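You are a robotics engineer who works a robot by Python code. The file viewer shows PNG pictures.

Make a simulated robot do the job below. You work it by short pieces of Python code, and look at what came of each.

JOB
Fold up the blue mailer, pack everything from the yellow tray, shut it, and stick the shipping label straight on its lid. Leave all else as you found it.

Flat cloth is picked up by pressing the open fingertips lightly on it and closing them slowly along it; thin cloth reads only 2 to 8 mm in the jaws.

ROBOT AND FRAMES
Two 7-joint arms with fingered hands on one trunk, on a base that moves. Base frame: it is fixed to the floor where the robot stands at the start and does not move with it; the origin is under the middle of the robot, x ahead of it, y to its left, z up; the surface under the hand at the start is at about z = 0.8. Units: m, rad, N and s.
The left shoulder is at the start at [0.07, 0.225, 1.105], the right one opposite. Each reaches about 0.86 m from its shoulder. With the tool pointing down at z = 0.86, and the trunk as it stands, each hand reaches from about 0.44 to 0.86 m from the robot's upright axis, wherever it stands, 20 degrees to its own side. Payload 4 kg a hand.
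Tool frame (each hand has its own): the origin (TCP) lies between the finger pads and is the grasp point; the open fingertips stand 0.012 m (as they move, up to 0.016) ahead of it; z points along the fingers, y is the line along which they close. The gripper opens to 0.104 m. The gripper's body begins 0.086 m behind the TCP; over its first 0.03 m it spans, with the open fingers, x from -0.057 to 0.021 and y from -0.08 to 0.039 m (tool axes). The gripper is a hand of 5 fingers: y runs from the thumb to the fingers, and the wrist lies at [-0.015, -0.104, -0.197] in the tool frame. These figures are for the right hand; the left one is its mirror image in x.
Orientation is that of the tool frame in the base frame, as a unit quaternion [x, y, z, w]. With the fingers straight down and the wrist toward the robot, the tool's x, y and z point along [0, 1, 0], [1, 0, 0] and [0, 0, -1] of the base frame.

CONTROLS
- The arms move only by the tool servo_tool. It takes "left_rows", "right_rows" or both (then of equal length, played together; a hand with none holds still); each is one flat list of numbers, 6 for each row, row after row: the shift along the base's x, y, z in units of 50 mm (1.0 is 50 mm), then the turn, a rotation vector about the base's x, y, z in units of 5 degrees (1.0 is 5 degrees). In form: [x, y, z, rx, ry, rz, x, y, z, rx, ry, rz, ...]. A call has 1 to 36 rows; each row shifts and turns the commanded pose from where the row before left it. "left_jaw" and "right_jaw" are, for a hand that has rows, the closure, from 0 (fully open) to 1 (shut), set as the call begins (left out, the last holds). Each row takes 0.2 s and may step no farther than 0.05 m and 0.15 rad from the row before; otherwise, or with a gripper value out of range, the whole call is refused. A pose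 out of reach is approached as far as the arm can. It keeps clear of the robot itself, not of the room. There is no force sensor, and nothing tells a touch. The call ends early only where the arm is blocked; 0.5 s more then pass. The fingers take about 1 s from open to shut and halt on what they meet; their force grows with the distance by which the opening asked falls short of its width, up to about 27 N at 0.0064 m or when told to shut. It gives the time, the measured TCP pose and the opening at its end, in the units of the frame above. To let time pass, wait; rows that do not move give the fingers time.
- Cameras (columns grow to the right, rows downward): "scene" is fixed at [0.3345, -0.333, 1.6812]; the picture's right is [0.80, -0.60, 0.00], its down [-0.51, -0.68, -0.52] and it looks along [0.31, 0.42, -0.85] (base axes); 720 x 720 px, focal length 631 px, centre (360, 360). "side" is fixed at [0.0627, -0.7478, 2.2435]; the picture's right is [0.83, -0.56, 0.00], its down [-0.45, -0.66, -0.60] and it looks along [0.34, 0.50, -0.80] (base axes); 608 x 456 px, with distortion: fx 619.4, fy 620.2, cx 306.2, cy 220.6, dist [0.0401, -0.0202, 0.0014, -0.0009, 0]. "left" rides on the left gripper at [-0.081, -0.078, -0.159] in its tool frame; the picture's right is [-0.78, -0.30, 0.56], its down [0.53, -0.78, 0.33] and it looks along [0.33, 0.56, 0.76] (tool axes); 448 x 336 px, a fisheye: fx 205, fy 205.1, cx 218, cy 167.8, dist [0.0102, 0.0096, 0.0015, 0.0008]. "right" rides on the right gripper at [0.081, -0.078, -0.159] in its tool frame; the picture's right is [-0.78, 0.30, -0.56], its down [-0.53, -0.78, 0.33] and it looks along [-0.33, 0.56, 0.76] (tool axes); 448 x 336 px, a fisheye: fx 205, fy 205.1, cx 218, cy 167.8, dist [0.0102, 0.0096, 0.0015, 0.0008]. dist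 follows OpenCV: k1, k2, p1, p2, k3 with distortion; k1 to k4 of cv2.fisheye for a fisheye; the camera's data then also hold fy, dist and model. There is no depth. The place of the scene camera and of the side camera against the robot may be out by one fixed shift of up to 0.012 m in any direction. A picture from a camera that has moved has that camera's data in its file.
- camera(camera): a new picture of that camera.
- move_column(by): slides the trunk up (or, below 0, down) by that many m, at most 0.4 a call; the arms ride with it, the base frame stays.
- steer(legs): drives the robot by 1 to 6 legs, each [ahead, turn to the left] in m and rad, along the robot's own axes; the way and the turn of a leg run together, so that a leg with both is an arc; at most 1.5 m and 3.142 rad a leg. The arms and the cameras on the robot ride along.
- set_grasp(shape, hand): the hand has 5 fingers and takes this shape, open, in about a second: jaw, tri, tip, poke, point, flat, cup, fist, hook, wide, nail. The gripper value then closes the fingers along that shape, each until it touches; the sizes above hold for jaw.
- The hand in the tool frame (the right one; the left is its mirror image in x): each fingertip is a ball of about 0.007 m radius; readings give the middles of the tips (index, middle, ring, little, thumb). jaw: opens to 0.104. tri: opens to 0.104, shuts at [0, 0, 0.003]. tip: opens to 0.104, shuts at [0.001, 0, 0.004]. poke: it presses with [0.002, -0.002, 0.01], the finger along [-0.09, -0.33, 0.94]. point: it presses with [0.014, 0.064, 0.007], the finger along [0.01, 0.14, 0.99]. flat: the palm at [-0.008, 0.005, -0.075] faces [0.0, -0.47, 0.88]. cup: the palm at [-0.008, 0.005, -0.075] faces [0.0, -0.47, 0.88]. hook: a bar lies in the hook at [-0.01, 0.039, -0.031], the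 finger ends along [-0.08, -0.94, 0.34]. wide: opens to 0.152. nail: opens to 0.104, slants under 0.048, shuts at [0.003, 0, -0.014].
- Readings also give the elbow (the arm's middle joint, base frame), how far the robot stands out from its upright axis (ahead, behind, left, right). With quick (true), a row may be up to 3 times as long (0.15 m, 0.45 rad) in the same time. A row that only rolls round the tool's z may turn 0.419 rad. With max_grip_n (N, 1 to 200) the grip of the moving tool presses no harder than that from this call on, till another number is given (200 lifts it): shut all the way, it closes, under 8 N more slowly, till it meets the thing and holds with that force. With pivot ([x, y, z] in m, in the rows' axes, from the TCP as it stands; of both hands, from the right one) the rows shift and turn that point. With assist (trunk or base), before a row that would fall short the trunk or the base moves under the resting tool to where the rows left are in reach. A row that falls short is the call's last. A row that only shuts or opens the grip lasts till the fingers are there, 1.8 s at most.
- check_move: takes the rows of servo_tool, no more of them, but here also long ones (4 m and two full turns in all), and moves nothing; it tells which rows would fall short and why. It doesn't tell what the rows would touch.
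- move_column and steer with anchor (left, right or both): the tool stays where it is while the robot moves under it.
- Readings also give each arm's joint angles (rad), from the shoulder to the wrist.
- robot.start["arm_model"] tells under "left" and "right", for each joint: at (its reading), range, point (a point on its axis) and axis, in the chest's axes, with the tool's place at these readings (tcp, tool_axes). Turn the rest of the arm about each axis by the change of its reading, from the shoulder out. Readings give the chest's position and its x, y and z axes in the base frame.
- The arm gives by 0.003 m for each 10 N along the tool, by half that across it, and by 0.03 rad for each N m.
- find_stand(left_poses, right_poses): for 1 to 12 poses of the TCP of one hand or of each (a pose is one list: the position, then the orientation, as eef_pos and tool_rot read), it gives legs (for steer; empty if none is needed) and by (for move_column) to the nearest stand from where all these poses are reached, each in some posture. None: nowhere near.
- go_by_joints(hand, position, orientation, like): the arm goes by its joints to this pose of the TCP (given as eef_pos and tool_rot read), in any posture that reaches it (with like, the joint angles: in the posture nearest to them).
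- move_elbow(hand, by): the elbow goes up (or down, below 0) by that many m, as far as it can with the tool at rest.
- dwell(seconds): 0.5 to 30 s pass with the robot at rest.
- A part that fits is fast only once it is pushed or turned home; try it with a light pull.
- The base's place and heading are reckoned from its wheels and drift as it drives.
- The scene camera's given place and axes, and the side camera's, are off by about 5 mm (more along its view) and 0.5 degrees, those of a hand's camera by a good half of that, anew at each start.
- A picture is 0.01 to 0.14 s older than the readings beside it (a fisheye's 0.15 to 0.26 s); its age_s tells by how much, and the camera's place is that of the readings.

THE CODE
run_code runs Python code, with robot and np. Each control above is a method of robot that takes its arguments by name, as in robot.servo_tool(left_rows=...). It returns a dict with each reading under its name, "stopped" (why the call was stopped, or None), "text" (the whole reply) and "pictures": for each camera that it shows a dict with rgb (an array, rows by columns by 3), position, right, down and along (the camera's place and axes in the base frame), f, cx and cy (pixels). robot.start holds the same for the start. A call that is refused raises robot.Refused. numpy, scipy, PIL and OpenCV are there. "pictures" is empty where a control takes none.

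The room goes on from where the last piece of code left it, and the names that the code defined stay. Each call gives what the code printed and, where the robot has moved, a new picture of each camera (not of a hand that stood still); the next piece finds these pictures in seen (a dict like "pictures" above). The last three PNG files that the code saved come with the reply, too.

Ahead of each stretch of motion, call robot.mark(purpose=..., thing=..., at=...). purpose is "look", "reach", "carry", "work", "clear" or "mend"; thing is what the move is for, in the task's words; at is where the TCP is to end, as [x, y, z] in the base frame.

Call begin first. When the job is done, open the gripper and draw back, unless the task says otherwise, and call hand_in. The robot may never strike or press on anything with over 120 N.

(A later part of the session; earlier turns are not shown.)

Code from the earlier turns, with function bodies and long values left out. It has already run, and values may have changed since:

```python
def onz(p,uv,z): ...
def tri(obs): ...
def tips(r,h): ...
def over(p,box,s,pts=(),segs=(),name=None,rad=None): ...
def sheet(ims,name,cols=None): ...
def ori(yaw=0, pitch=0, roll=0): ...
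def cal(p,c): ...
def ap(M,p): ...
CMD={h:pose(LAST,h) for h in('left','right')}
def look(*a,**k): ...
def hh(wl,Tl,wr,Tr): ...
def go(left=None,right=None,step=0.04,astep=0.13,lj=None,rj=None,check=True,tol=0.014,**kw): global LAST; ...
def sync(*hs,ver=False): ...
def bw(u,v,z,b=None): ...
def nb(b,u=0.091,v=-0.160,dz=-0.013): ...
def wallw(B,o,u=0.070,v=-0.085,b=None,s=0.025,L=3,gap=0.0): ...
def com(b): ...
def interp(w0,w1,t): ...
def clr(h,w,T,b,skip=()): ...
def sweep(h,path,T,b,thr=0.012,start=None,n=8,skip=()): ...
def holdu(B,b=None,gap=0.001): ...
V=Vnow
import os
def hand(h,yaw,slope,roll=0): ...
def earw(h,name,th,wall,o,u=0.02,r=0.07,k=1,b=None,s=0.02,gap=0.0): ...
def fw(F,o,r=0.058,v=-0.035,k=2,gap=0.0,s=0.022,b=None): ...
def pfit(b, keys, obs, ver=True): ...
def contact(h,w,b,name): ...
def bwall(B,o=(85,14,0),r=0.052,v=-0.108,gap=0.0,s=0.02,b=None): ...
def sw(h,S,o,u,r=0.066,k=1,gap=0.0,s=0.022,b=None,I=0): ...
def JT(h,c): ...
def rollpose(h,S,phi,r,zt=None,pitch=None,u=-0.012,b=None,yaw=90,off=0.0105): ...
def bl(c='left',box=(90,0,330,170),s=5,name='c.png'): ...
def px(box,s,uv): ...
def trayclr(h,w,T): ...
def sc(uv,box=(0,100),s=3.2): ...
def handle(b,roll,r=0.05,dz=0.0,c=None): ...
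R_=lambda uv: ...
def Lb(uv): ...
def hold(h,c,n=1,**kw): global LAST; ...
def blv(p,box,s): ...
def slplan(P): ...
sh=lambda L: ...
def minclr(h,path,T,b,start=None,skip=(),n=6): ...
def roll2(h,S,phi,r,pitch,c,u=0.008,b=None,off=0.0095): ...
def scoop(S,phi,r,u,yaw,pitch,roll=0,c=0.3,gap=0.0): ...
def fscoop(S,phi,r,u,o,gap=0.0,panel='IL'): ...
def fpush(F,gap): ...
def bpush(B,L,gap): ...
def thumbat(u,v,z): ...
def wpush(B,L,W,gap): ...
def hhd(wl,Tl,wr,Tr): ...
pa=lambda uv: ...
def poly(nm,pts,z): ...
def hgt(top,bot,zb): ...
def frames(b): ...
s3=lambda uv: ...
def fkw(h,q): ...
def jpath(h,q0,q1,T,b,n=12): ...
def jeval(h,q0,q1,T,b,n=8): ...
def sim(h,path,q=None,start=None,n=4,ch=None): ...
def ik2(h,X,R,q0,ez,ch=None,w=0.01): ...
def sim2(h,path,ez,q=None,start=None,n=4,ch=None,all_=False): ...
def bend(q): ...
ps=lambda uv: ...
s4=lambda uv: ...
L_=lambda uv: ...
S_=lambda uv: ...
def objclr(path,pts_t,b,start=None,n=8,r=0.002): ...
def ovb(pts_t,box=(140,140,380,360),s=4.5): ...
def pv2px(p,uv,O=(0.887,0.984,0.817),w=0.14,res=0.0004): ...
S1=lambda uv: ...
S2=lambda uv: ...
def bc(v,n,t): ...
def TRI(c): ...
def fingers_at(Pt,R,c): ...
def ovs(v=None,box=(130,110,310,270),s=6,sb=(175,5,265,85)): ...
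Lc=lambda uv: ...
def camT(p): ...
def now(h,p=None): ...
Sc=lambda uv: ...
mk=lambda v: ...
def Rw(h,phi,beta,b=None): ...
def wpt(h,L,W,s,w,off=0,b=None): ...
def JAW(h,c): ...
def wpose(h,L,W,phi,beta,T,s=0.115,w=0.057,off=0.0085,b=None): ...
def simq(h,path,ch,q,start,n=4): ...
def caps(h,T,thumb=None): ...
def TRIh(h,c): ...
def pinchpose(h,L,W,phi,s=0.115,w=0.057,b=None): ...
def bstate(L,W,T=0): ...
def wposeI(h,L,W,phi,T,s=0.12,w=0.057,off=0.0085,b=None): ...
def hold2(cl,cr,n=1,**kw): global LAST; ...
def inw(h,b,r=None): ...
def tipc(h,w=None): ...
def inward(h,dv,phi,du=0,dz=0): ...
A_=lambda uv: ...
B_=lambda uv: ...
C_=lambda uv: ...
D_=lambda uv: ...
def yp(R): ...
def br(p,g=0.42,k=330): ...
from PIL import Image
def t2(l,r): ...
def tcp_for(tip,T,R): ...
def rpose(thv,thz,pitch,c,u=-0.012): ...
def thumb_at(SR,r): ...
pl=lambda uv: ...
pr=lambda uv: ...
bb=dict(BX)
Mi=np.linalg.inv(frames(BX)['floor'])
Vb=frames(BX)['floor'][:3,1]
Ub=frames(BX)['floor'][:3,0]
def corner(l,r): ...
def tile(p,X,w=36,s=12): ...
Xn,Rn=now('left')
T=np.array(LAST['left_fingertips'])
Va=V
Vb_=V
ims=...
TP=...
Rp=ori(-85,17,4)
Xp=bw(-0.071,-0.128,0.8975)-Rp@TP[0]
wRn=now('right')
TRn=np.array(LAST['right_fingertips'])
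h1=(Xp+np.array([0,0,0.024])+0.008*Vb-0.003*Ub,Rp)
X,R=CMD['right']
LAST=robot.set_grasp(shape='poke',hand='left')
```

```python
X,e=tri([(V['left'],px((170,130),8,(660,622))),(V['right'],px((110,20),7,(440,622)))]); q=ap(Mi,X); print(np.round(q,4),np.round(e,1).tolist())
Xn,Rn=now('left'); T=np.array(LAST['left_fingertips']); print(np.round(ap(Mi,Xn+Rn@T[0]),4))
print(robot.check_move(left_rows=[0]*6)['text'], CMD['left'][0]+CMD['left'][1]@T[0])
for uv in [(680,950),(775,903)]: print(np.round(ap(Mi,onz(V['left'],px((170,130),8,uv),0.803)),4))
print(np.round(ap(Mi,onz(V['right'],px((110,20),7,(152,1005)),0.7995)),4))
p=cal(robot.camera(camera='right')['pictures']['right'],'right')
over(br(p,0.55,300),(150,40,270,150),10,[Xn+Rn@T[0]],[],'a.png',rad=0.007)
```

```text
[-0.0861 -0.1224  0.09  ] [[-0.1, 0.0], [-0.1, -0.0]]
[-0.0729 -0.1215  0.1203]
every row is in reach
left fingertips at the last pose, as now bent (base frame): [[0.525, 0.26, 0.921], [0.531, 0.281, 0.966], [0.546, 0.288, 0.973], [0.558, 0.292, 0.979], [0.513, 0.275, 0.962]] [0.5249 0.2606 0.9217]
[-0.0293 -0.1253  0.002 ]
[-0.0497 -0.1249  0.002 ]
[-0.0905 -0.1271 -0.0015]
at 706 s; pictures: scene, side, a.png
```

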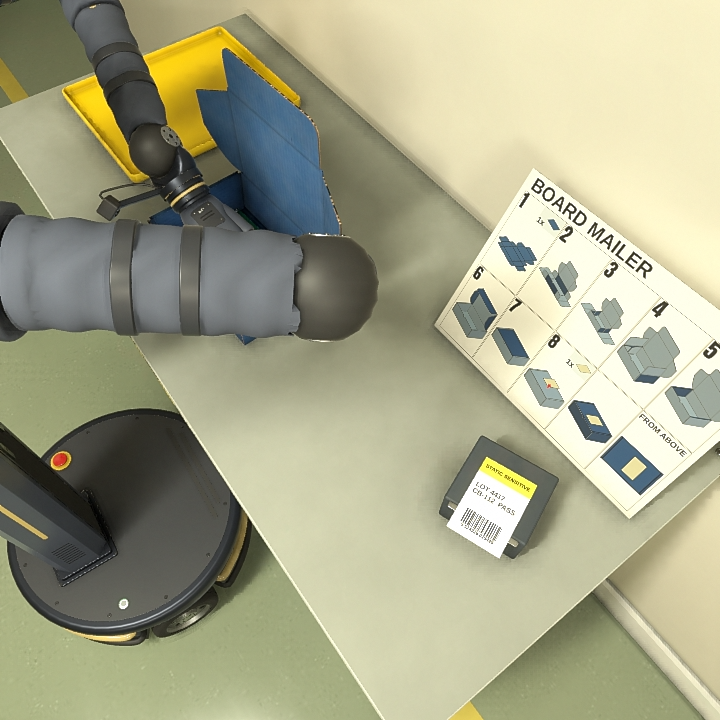

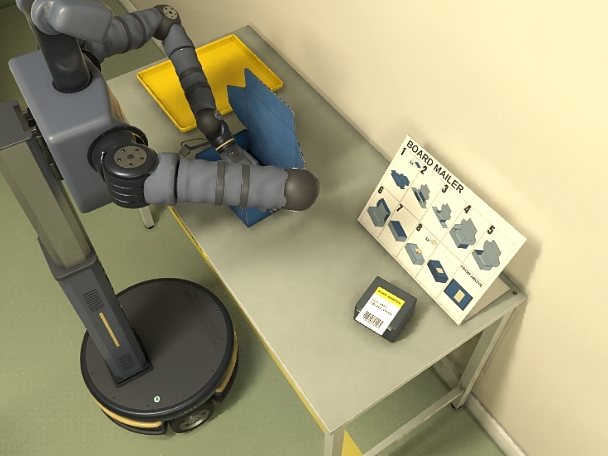

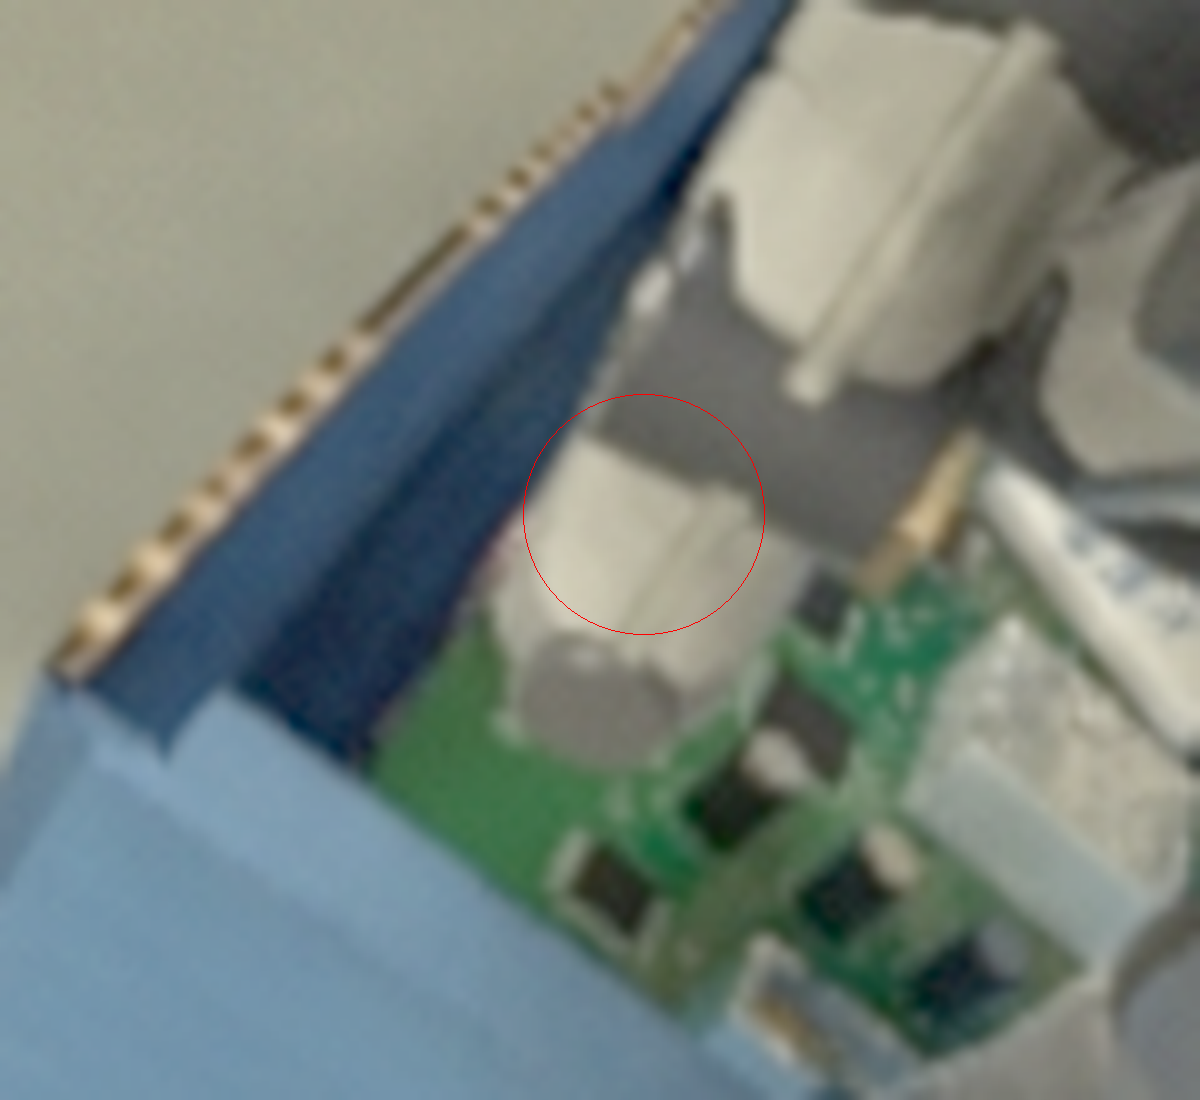

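```python
LAST=robot.dwell(seconds=0.5); print(LAST['left_fingertips'],LAST['left_eef_pos'],LAST['left_finger_gap'],LAST['right_fingertips'],LAST['right_eef_pos'])
look(bb)
over(br(V['right'],0.55,300),(150,0,300,150),8,tips(LAST,'left'),[],'a.png',rad=0.007)
over(br(V['left'],0.55,300),(140,110,300,260),8,tips(LAST,'left'),[],'b.png',rad=0.007)
```

```text
[[-0.0023, -0.0006, 0.0028], [0.0094, -0.0037, -0.0475], [0.0256, -0.007, -0.0551], [0.0371, -0.0082, -0.0619], [-0.006, -0.0037, -0.0411]] [0.5275, 0.2641, 0.9247] 0.0 [[0.0063, 0.015, 0.0033], [-0.0119, 0.0161, 0.0033], [-0.028, 0.0153, -0.0002], [-0.0421, 0.0161, -0.0129], [-0.0001, -0.0041, 0.0011]] [0.5923, 0.2527, 0.8301]
at 707 s; pictures: scene, side, c.png, a.png, b.png
```

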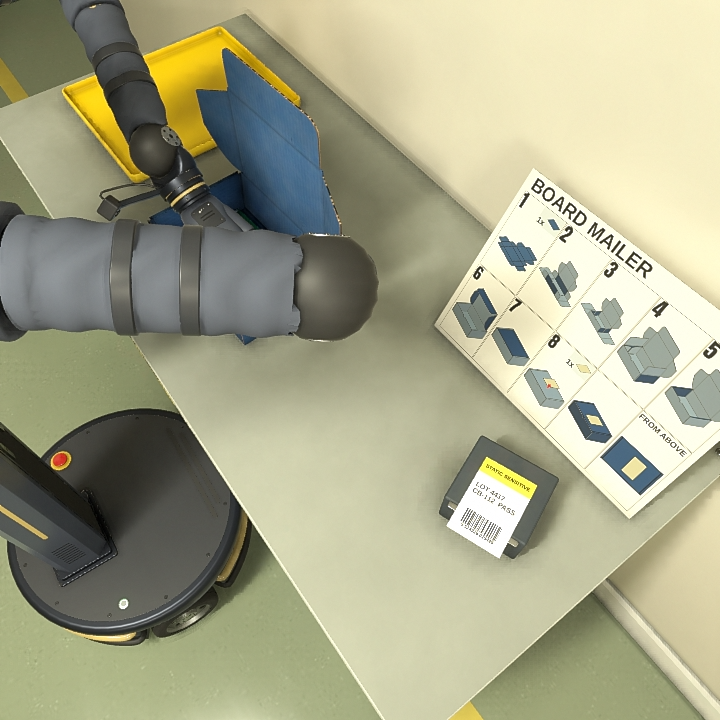

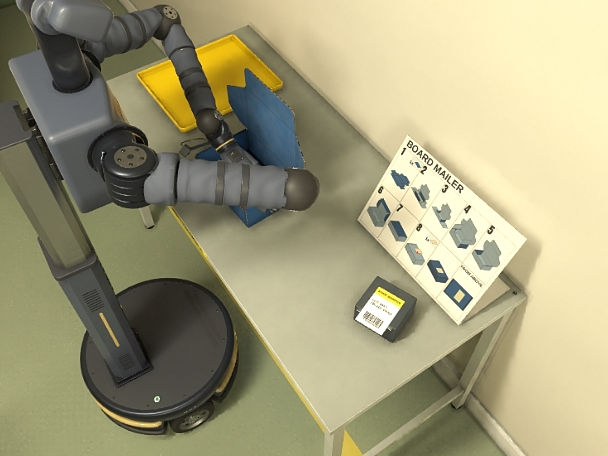

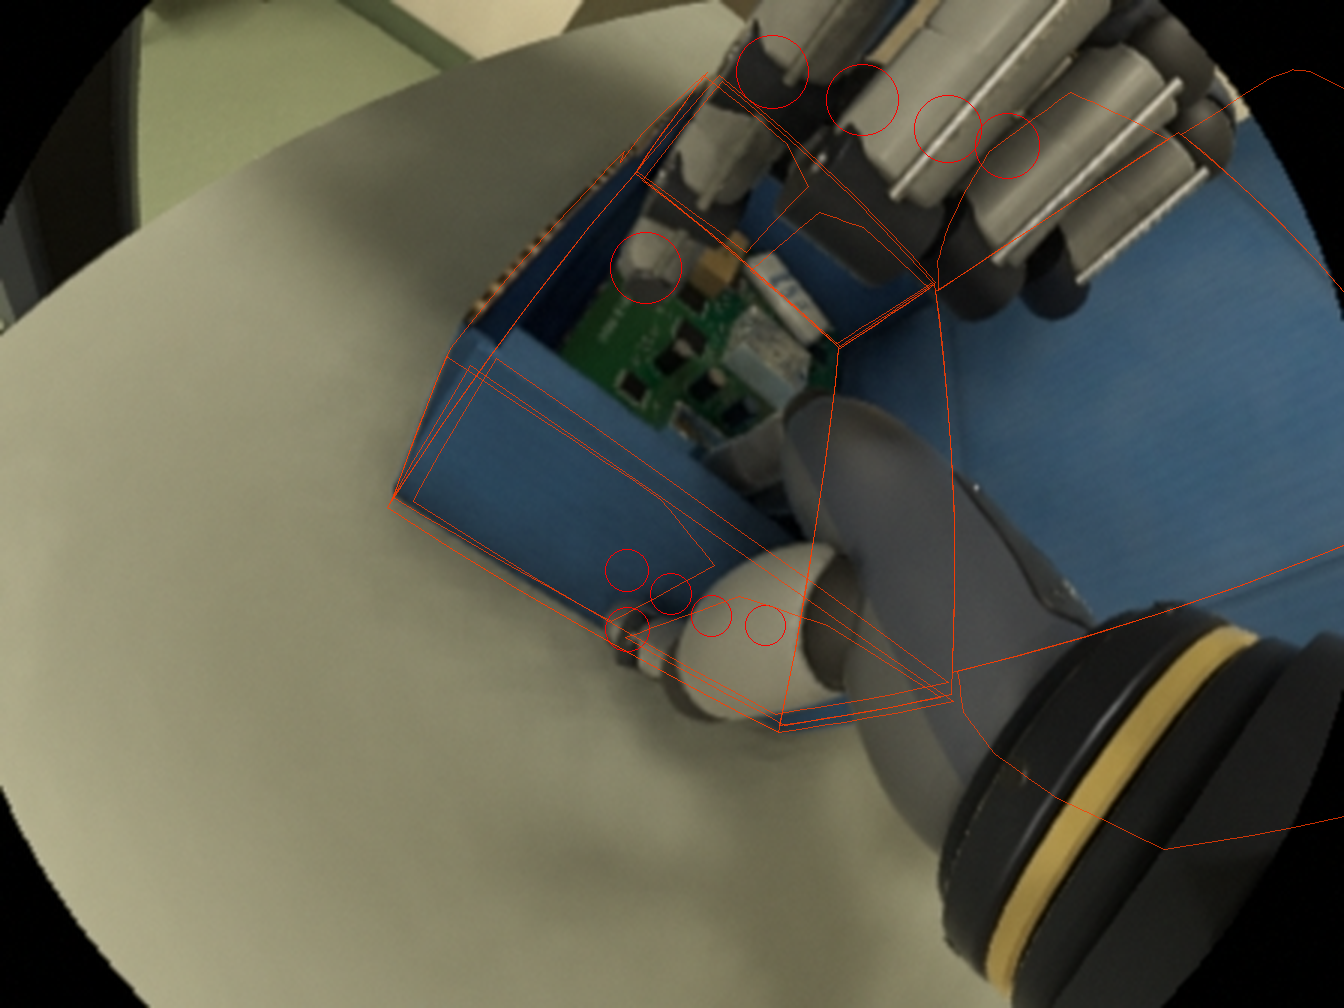

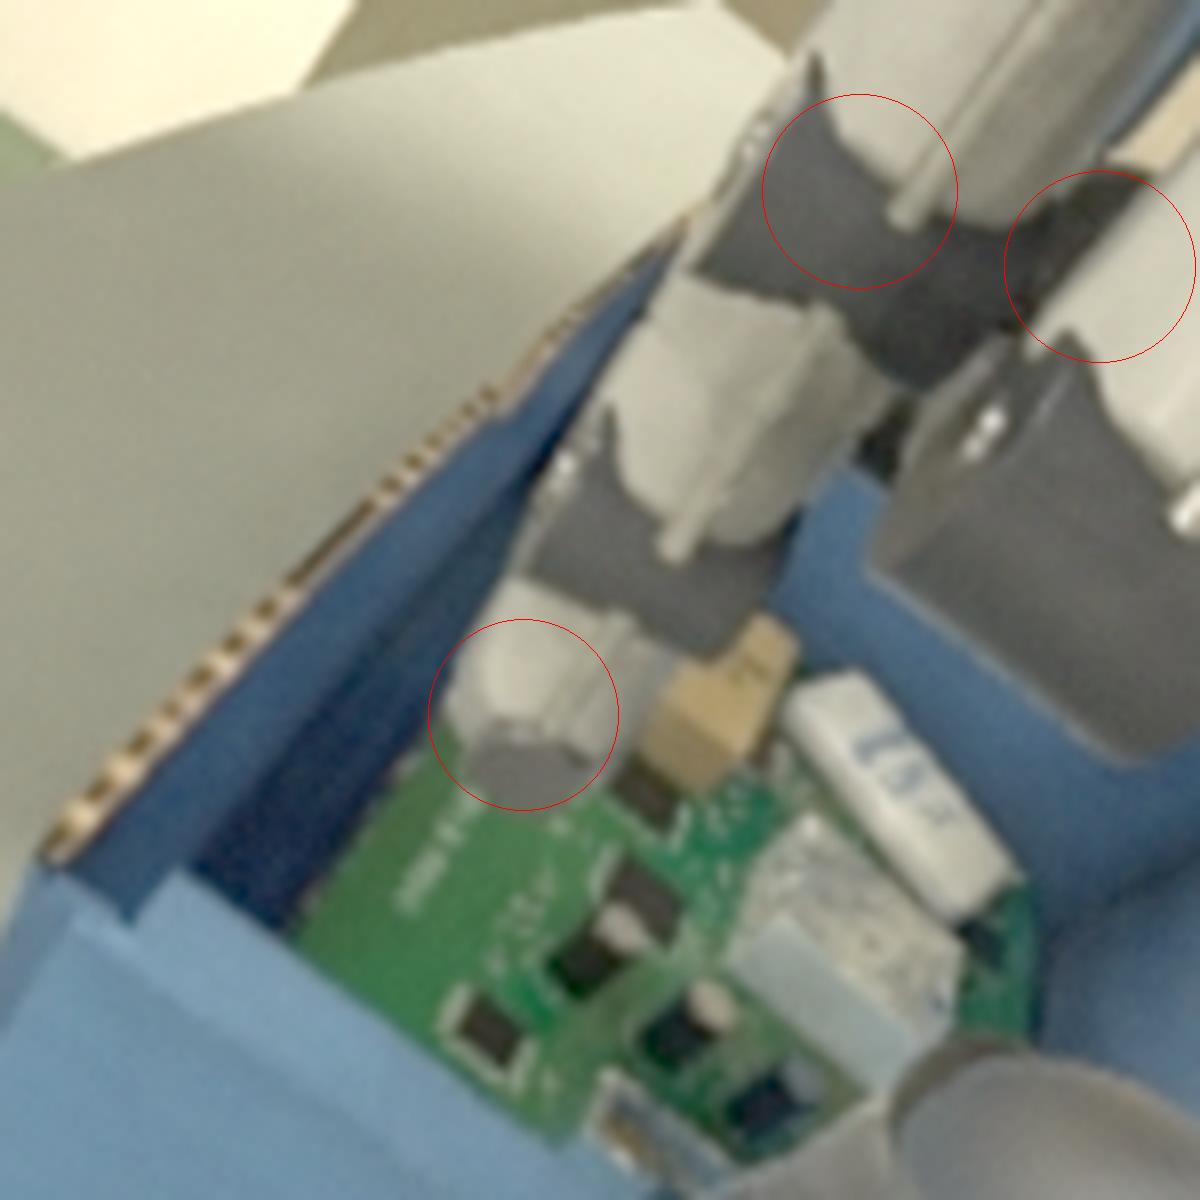

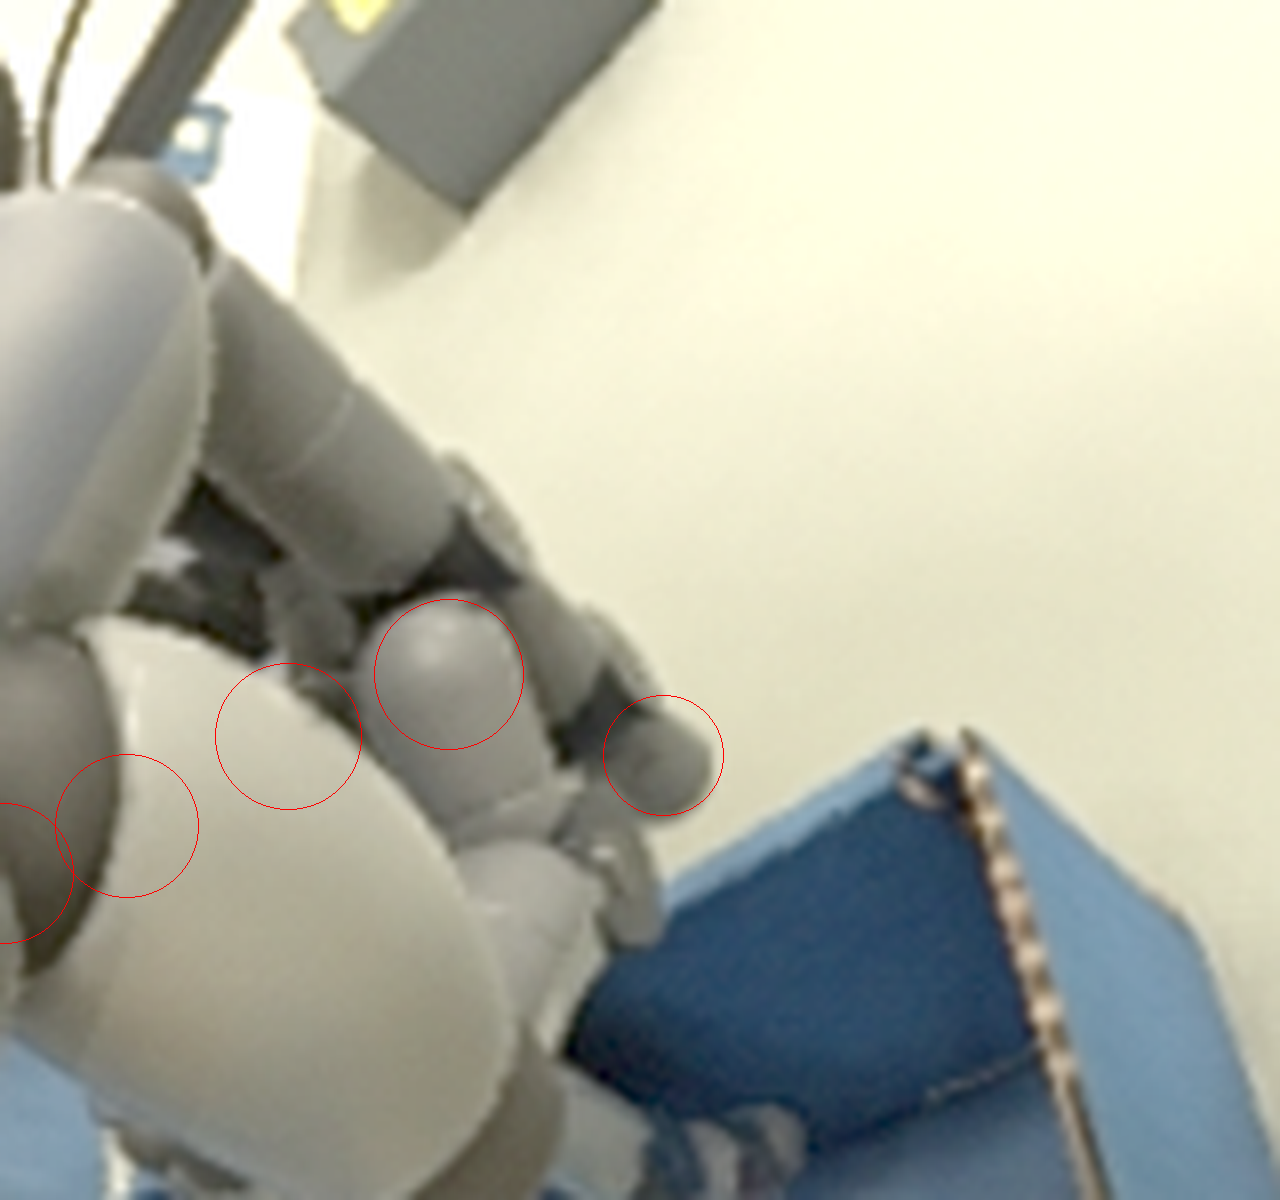

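```python
Xn,Rn=now('left'); T=np.array(LAST['left_fingertips']); t0=ap(Mi,Xn+Rn@T[0]); print(np.round(t0,4))
X,R=CMD['left']; dv=(q[1]-0.0012)-t0[1]; dz=(q[2]+0.007)-t0[2]; print(dv,dz)
go(left=[(X+dv*Vb+0.002*Ub+np.array([0,0,dz+0.003]),R,0.008),(X+dv*Vb+0.002*Ub+np.array([0,0,dz-0.007]),R,0.004)],check=False,tol=0.02)
look(bb)
def st():
    Xn,Rn=now('left'); T=np.array(LAST['left_fingertips'])
    print('tip',np.round(ap(Mi,Xn+Rn@T[0]),4),T[0],'defl',np.round((Xn-CMD['left'][0])*1e3,1),'pinch',np.round(np.array(LAST['right_fingertips'])[[0,1,4],1],4))
    over(br(V['right'],0.55,300),(130,70,270,190),9,tips(LAST,'left')[:1],[],'a.png',rad=0.007)
    over(br(V['left'],0.45,330),(190,150,330,280),9,tips(LAST,'left')[:1],[],'b.png',rad=0.007); os.remove('c.png')
st()
```

```text
[-0.0729 -0.1178  0.12  ]
-0.0057818609415053734 -0.02304229379706335
left t 708.3 pos [0.5293 0.2586 0.8972] err mm [ 0.4 -0.4  2.6] deg [-0.1  0.   0.1] gap 0.0 q [1.211, 0.412, -2.016, 1.871, 0.236, -0.311, 0.852] el [0.5386, 0.693, 1.1932]
tip [-0.0725 -0.1247  0.0943] [-0.003  -0.0008  0.0029] defl [ 0.3 -0.1  3.9] pinch [ 0.015   0.0161 -0.0041]
at 708 s; pictures: scene, left, side, a.png, b.png
```

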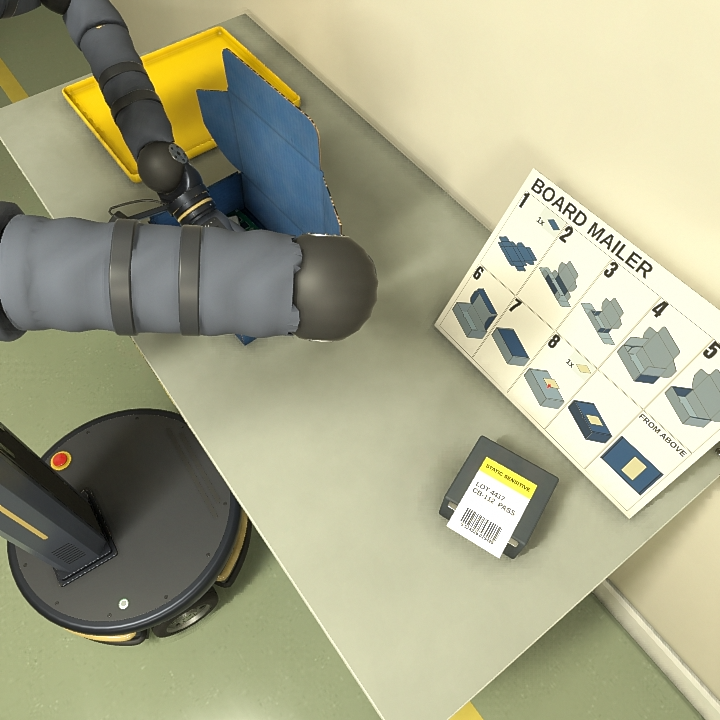

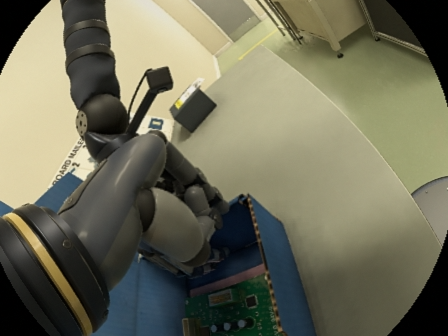

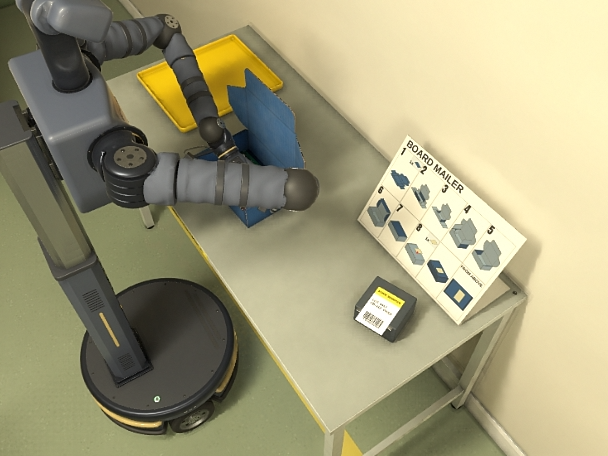

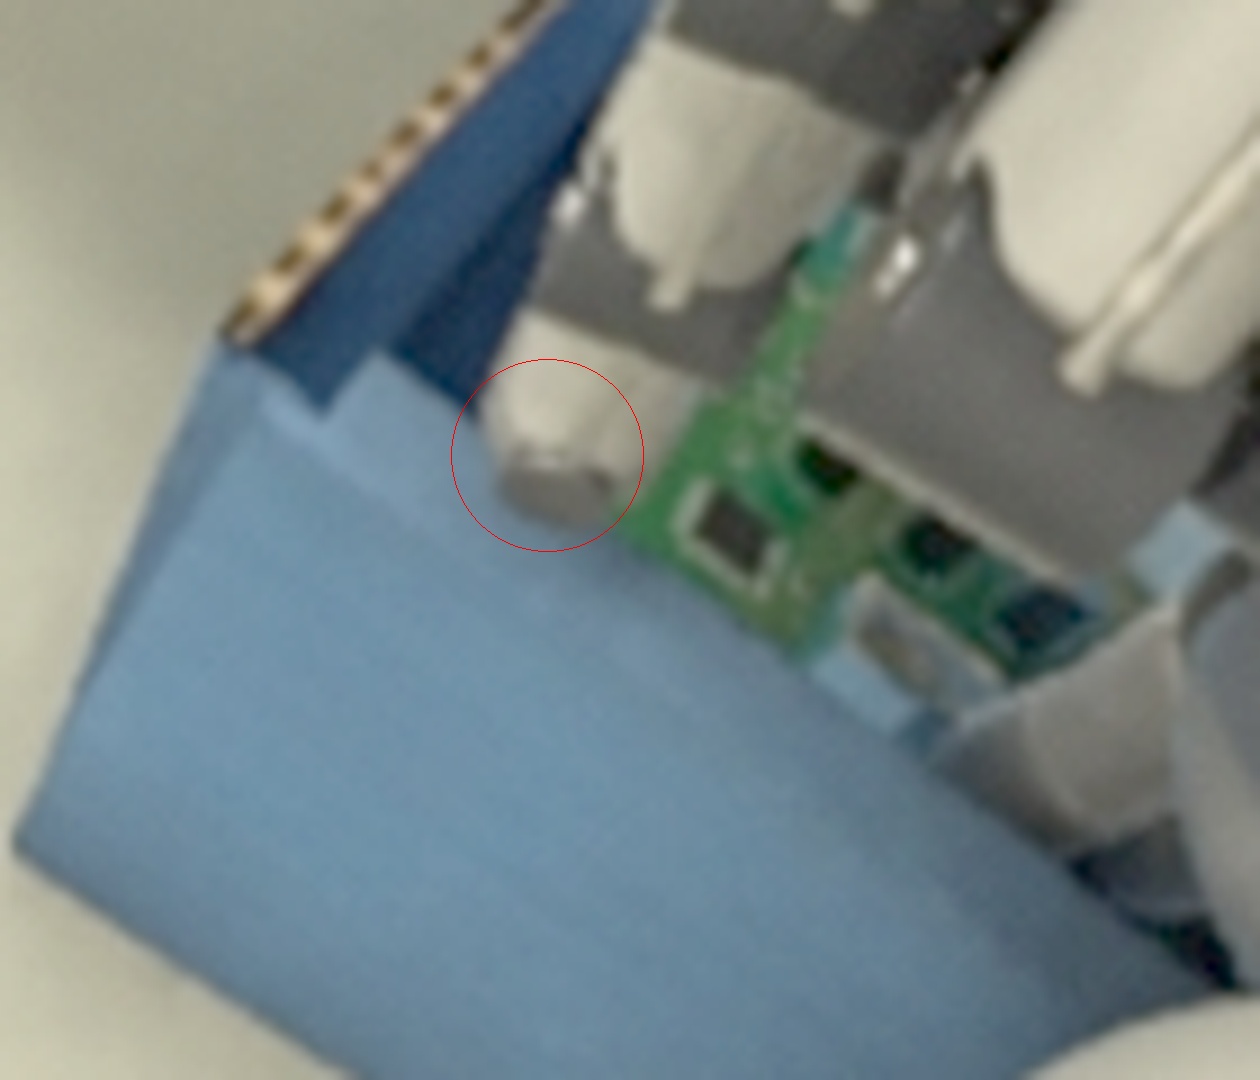

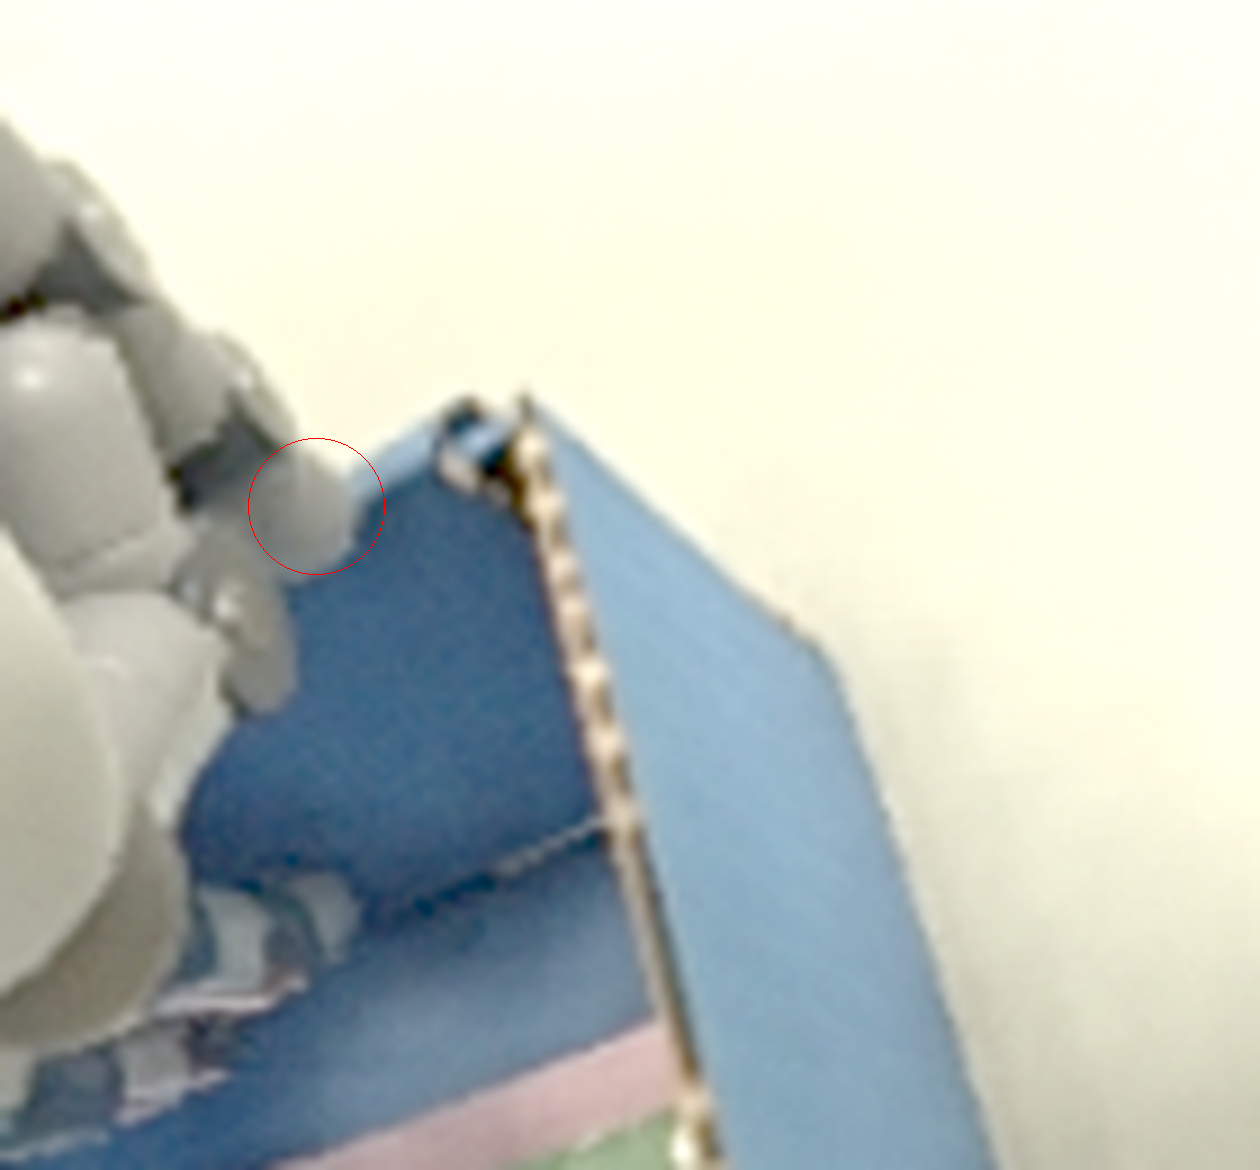

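```python
X,R=CMD['left']; Xr,Rr=CMD['right']
wl=(X+np.array([0,0,-0.0095]),R,0.003); wr=(Xr+np.array([0,0,-0.002]),Rr)
go(left=[wl,wl],right=[wr,wr],check=False,tol=0.025)
look(bb); st()
```

```text
left t 709.4 pos [0.5292 0.2574 0.8964] err mm [ 0.3 -1.6 11.3] deg [-0.6 -0.1  0. ] gap 0.0 q [1.201, 0.412, -2.011, 1.861, 0.229, -0.298, 0.846] el [0.5383, 0.6917, 1.191]
right t 709.4 pos [0.5927 0.2522 0.8292] err mm [ 0.7 -0.3 -0.7] deg [-0.  -0.1  0.1] gap 0.013 q [1.422, 0.545, -2.335, 1.541, -0.515, 0.379, 1.478] el [0.4992, -0.0281, 1.2514]
tip [-0.0718 -0.1241  0.0915] [-0.0024 -0.0021  0.0027] defl [ 0.4 -0.8 10.8] pinch [ 0.015   0.0157 -0.0041]
at 709 s; pictures: scene, side, a.png, b.png
```

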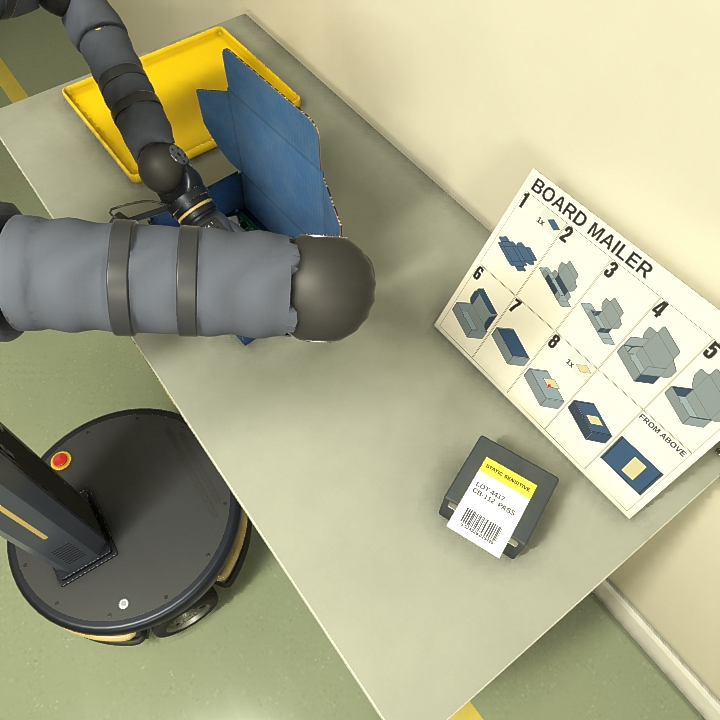

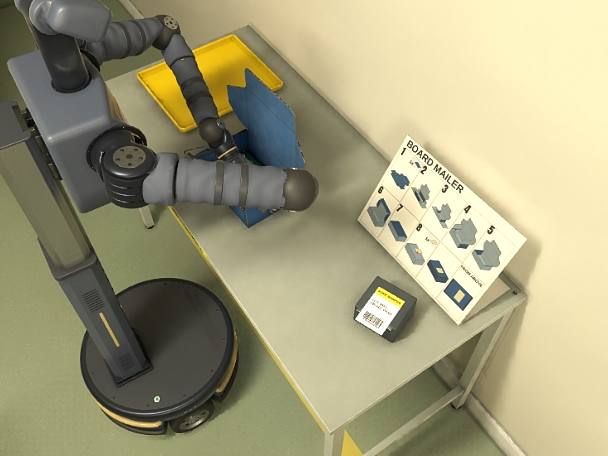

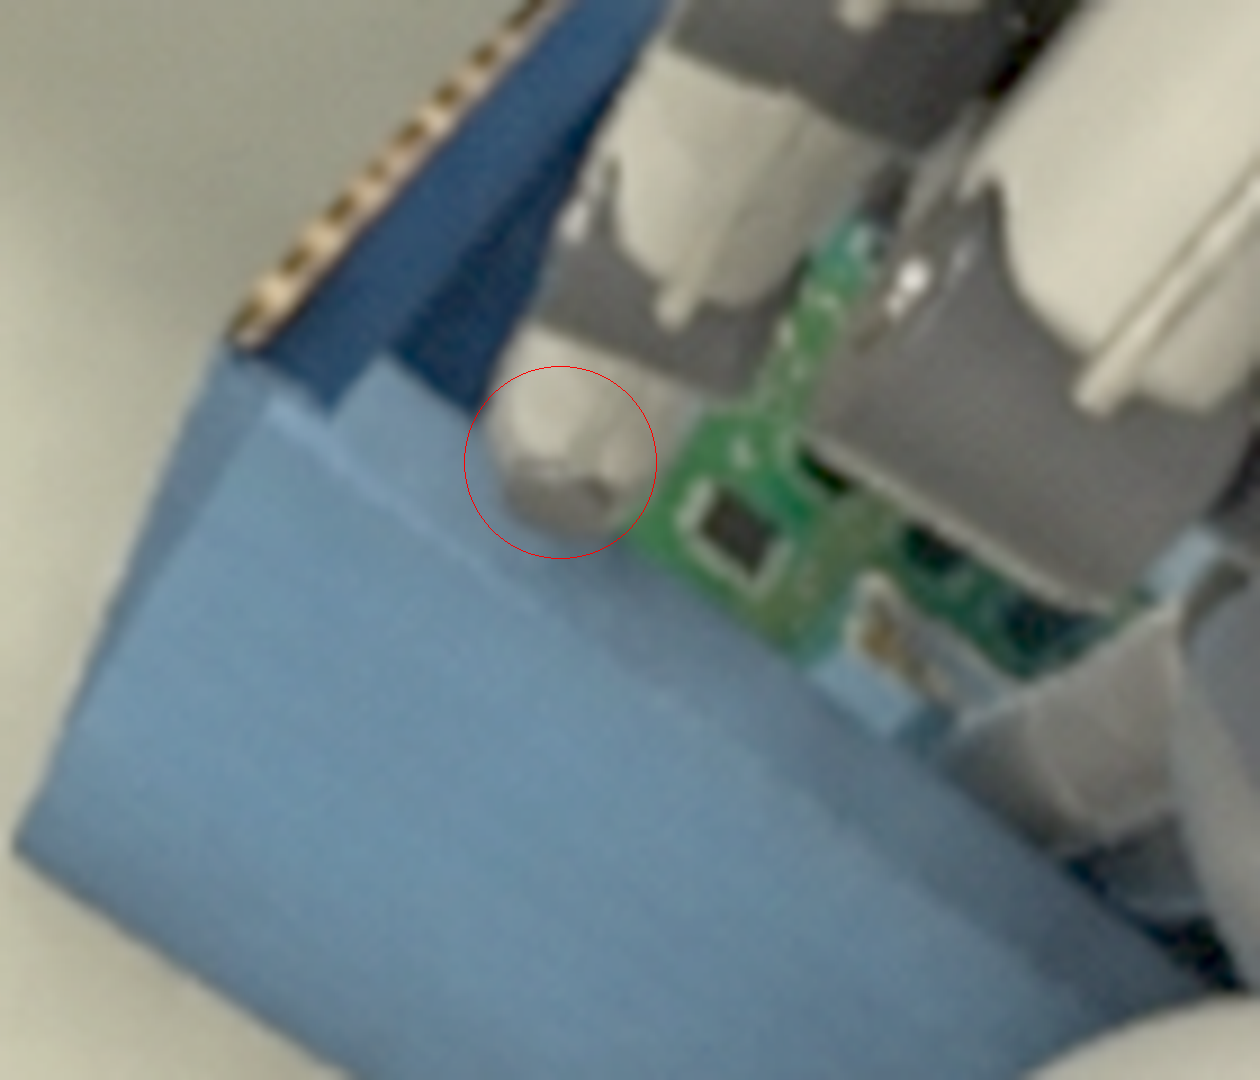

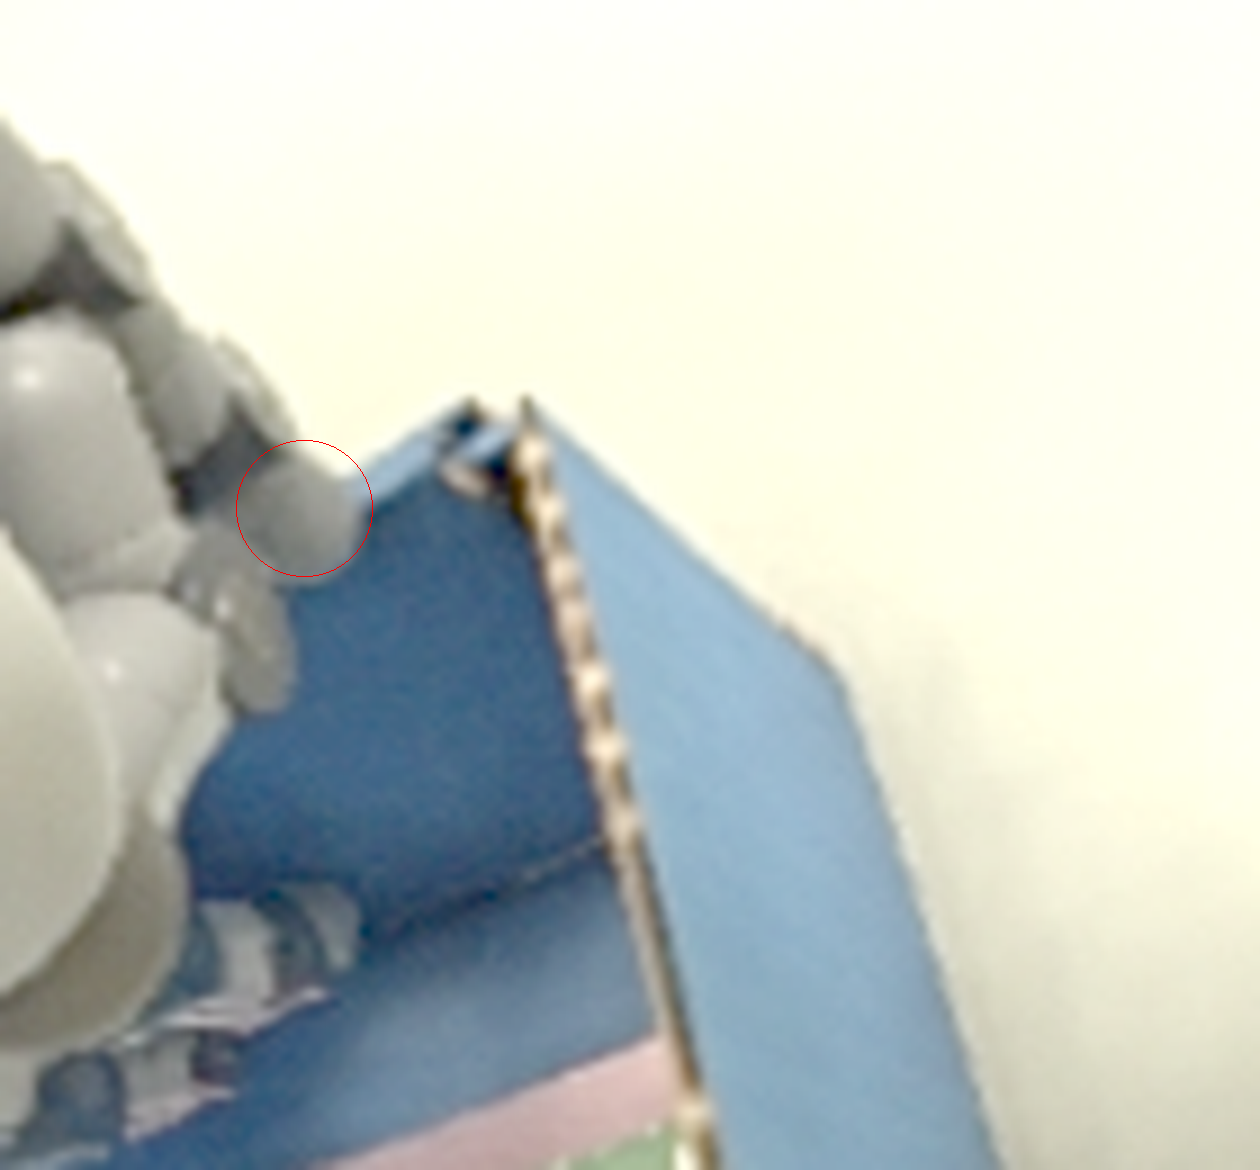

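```python
hold('right',1.0,2,max_grip_n=7)
look(bb); Va=V
X,R=CMD['left']; wl=(X+np.array([0,0,0.019]),R,0.007)
go(left=[wl,wl],check=False,tol=0.025)
look(bb); Vb_=V; print(np.array(LAST['right_fingertips'])[[0,1,4],1])
hold('right',0.76,2,max_grip_n=200)
look(bb); print(np.array(LAST['right_fingertips'])[[0,1,4],1])
ims=[Image.fromarray(br(p,0.45,330)['rgb']).crop((195,185,285,295)).resize((630,770),Image.BICUBIC) for p in (Va['left'],Vb_['left'],V['left'])]
sheet(ims,'a.png')
ims=[Image.fromarray(br(p,0.55,300)['rgb']).crop((125,90,215,180)).resize((630,630),Image.BICUBIC) for p in (Va['right'],Vb_['right'],V['right'])]
sheet(ims,'b.png'); os.remove('c.png')
```

```text
t 710.3 None [0.5924, 0.2523, 0.8297] 0.0118 [[0.0055, 0.0154, 0.0043], [-0.0104, 0.0147, 0.0024], [-0.0276, 0.0149, -0.0004], [-0.0421, 0.0161, -0.0129], [0.0, -0.006, 0.0016]]
left t 711.4 pos [0.5283 0.2594 0.9039] err mm [-0.6  0.4 -0.2] deg [0.1 0.  0.2] gap 0.0 q [1.229, 0.414, -2.018, 1.89, 0.255, -0.321, 0.848] el [0.5387, 0.6935, 1.1977]
[ 0.0157  0.0161 -0.005 ]
t 712.6 None [0.5923, 0.2509, 0.8279] 0.0233 [[0.0057, 0.0199, 0.0039], [-0.0112, 0.0197, 0.0043], [-0.0282, 0.0197, 0.0003], [-0.0418, 0.0212, -0.0118], [-0.0004, -0.0194, 0.0028]]
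[ 0.0199  0.0197 -0.0194]
at 713 s; pictures: scene, right, left, side, a.png, b.png
```

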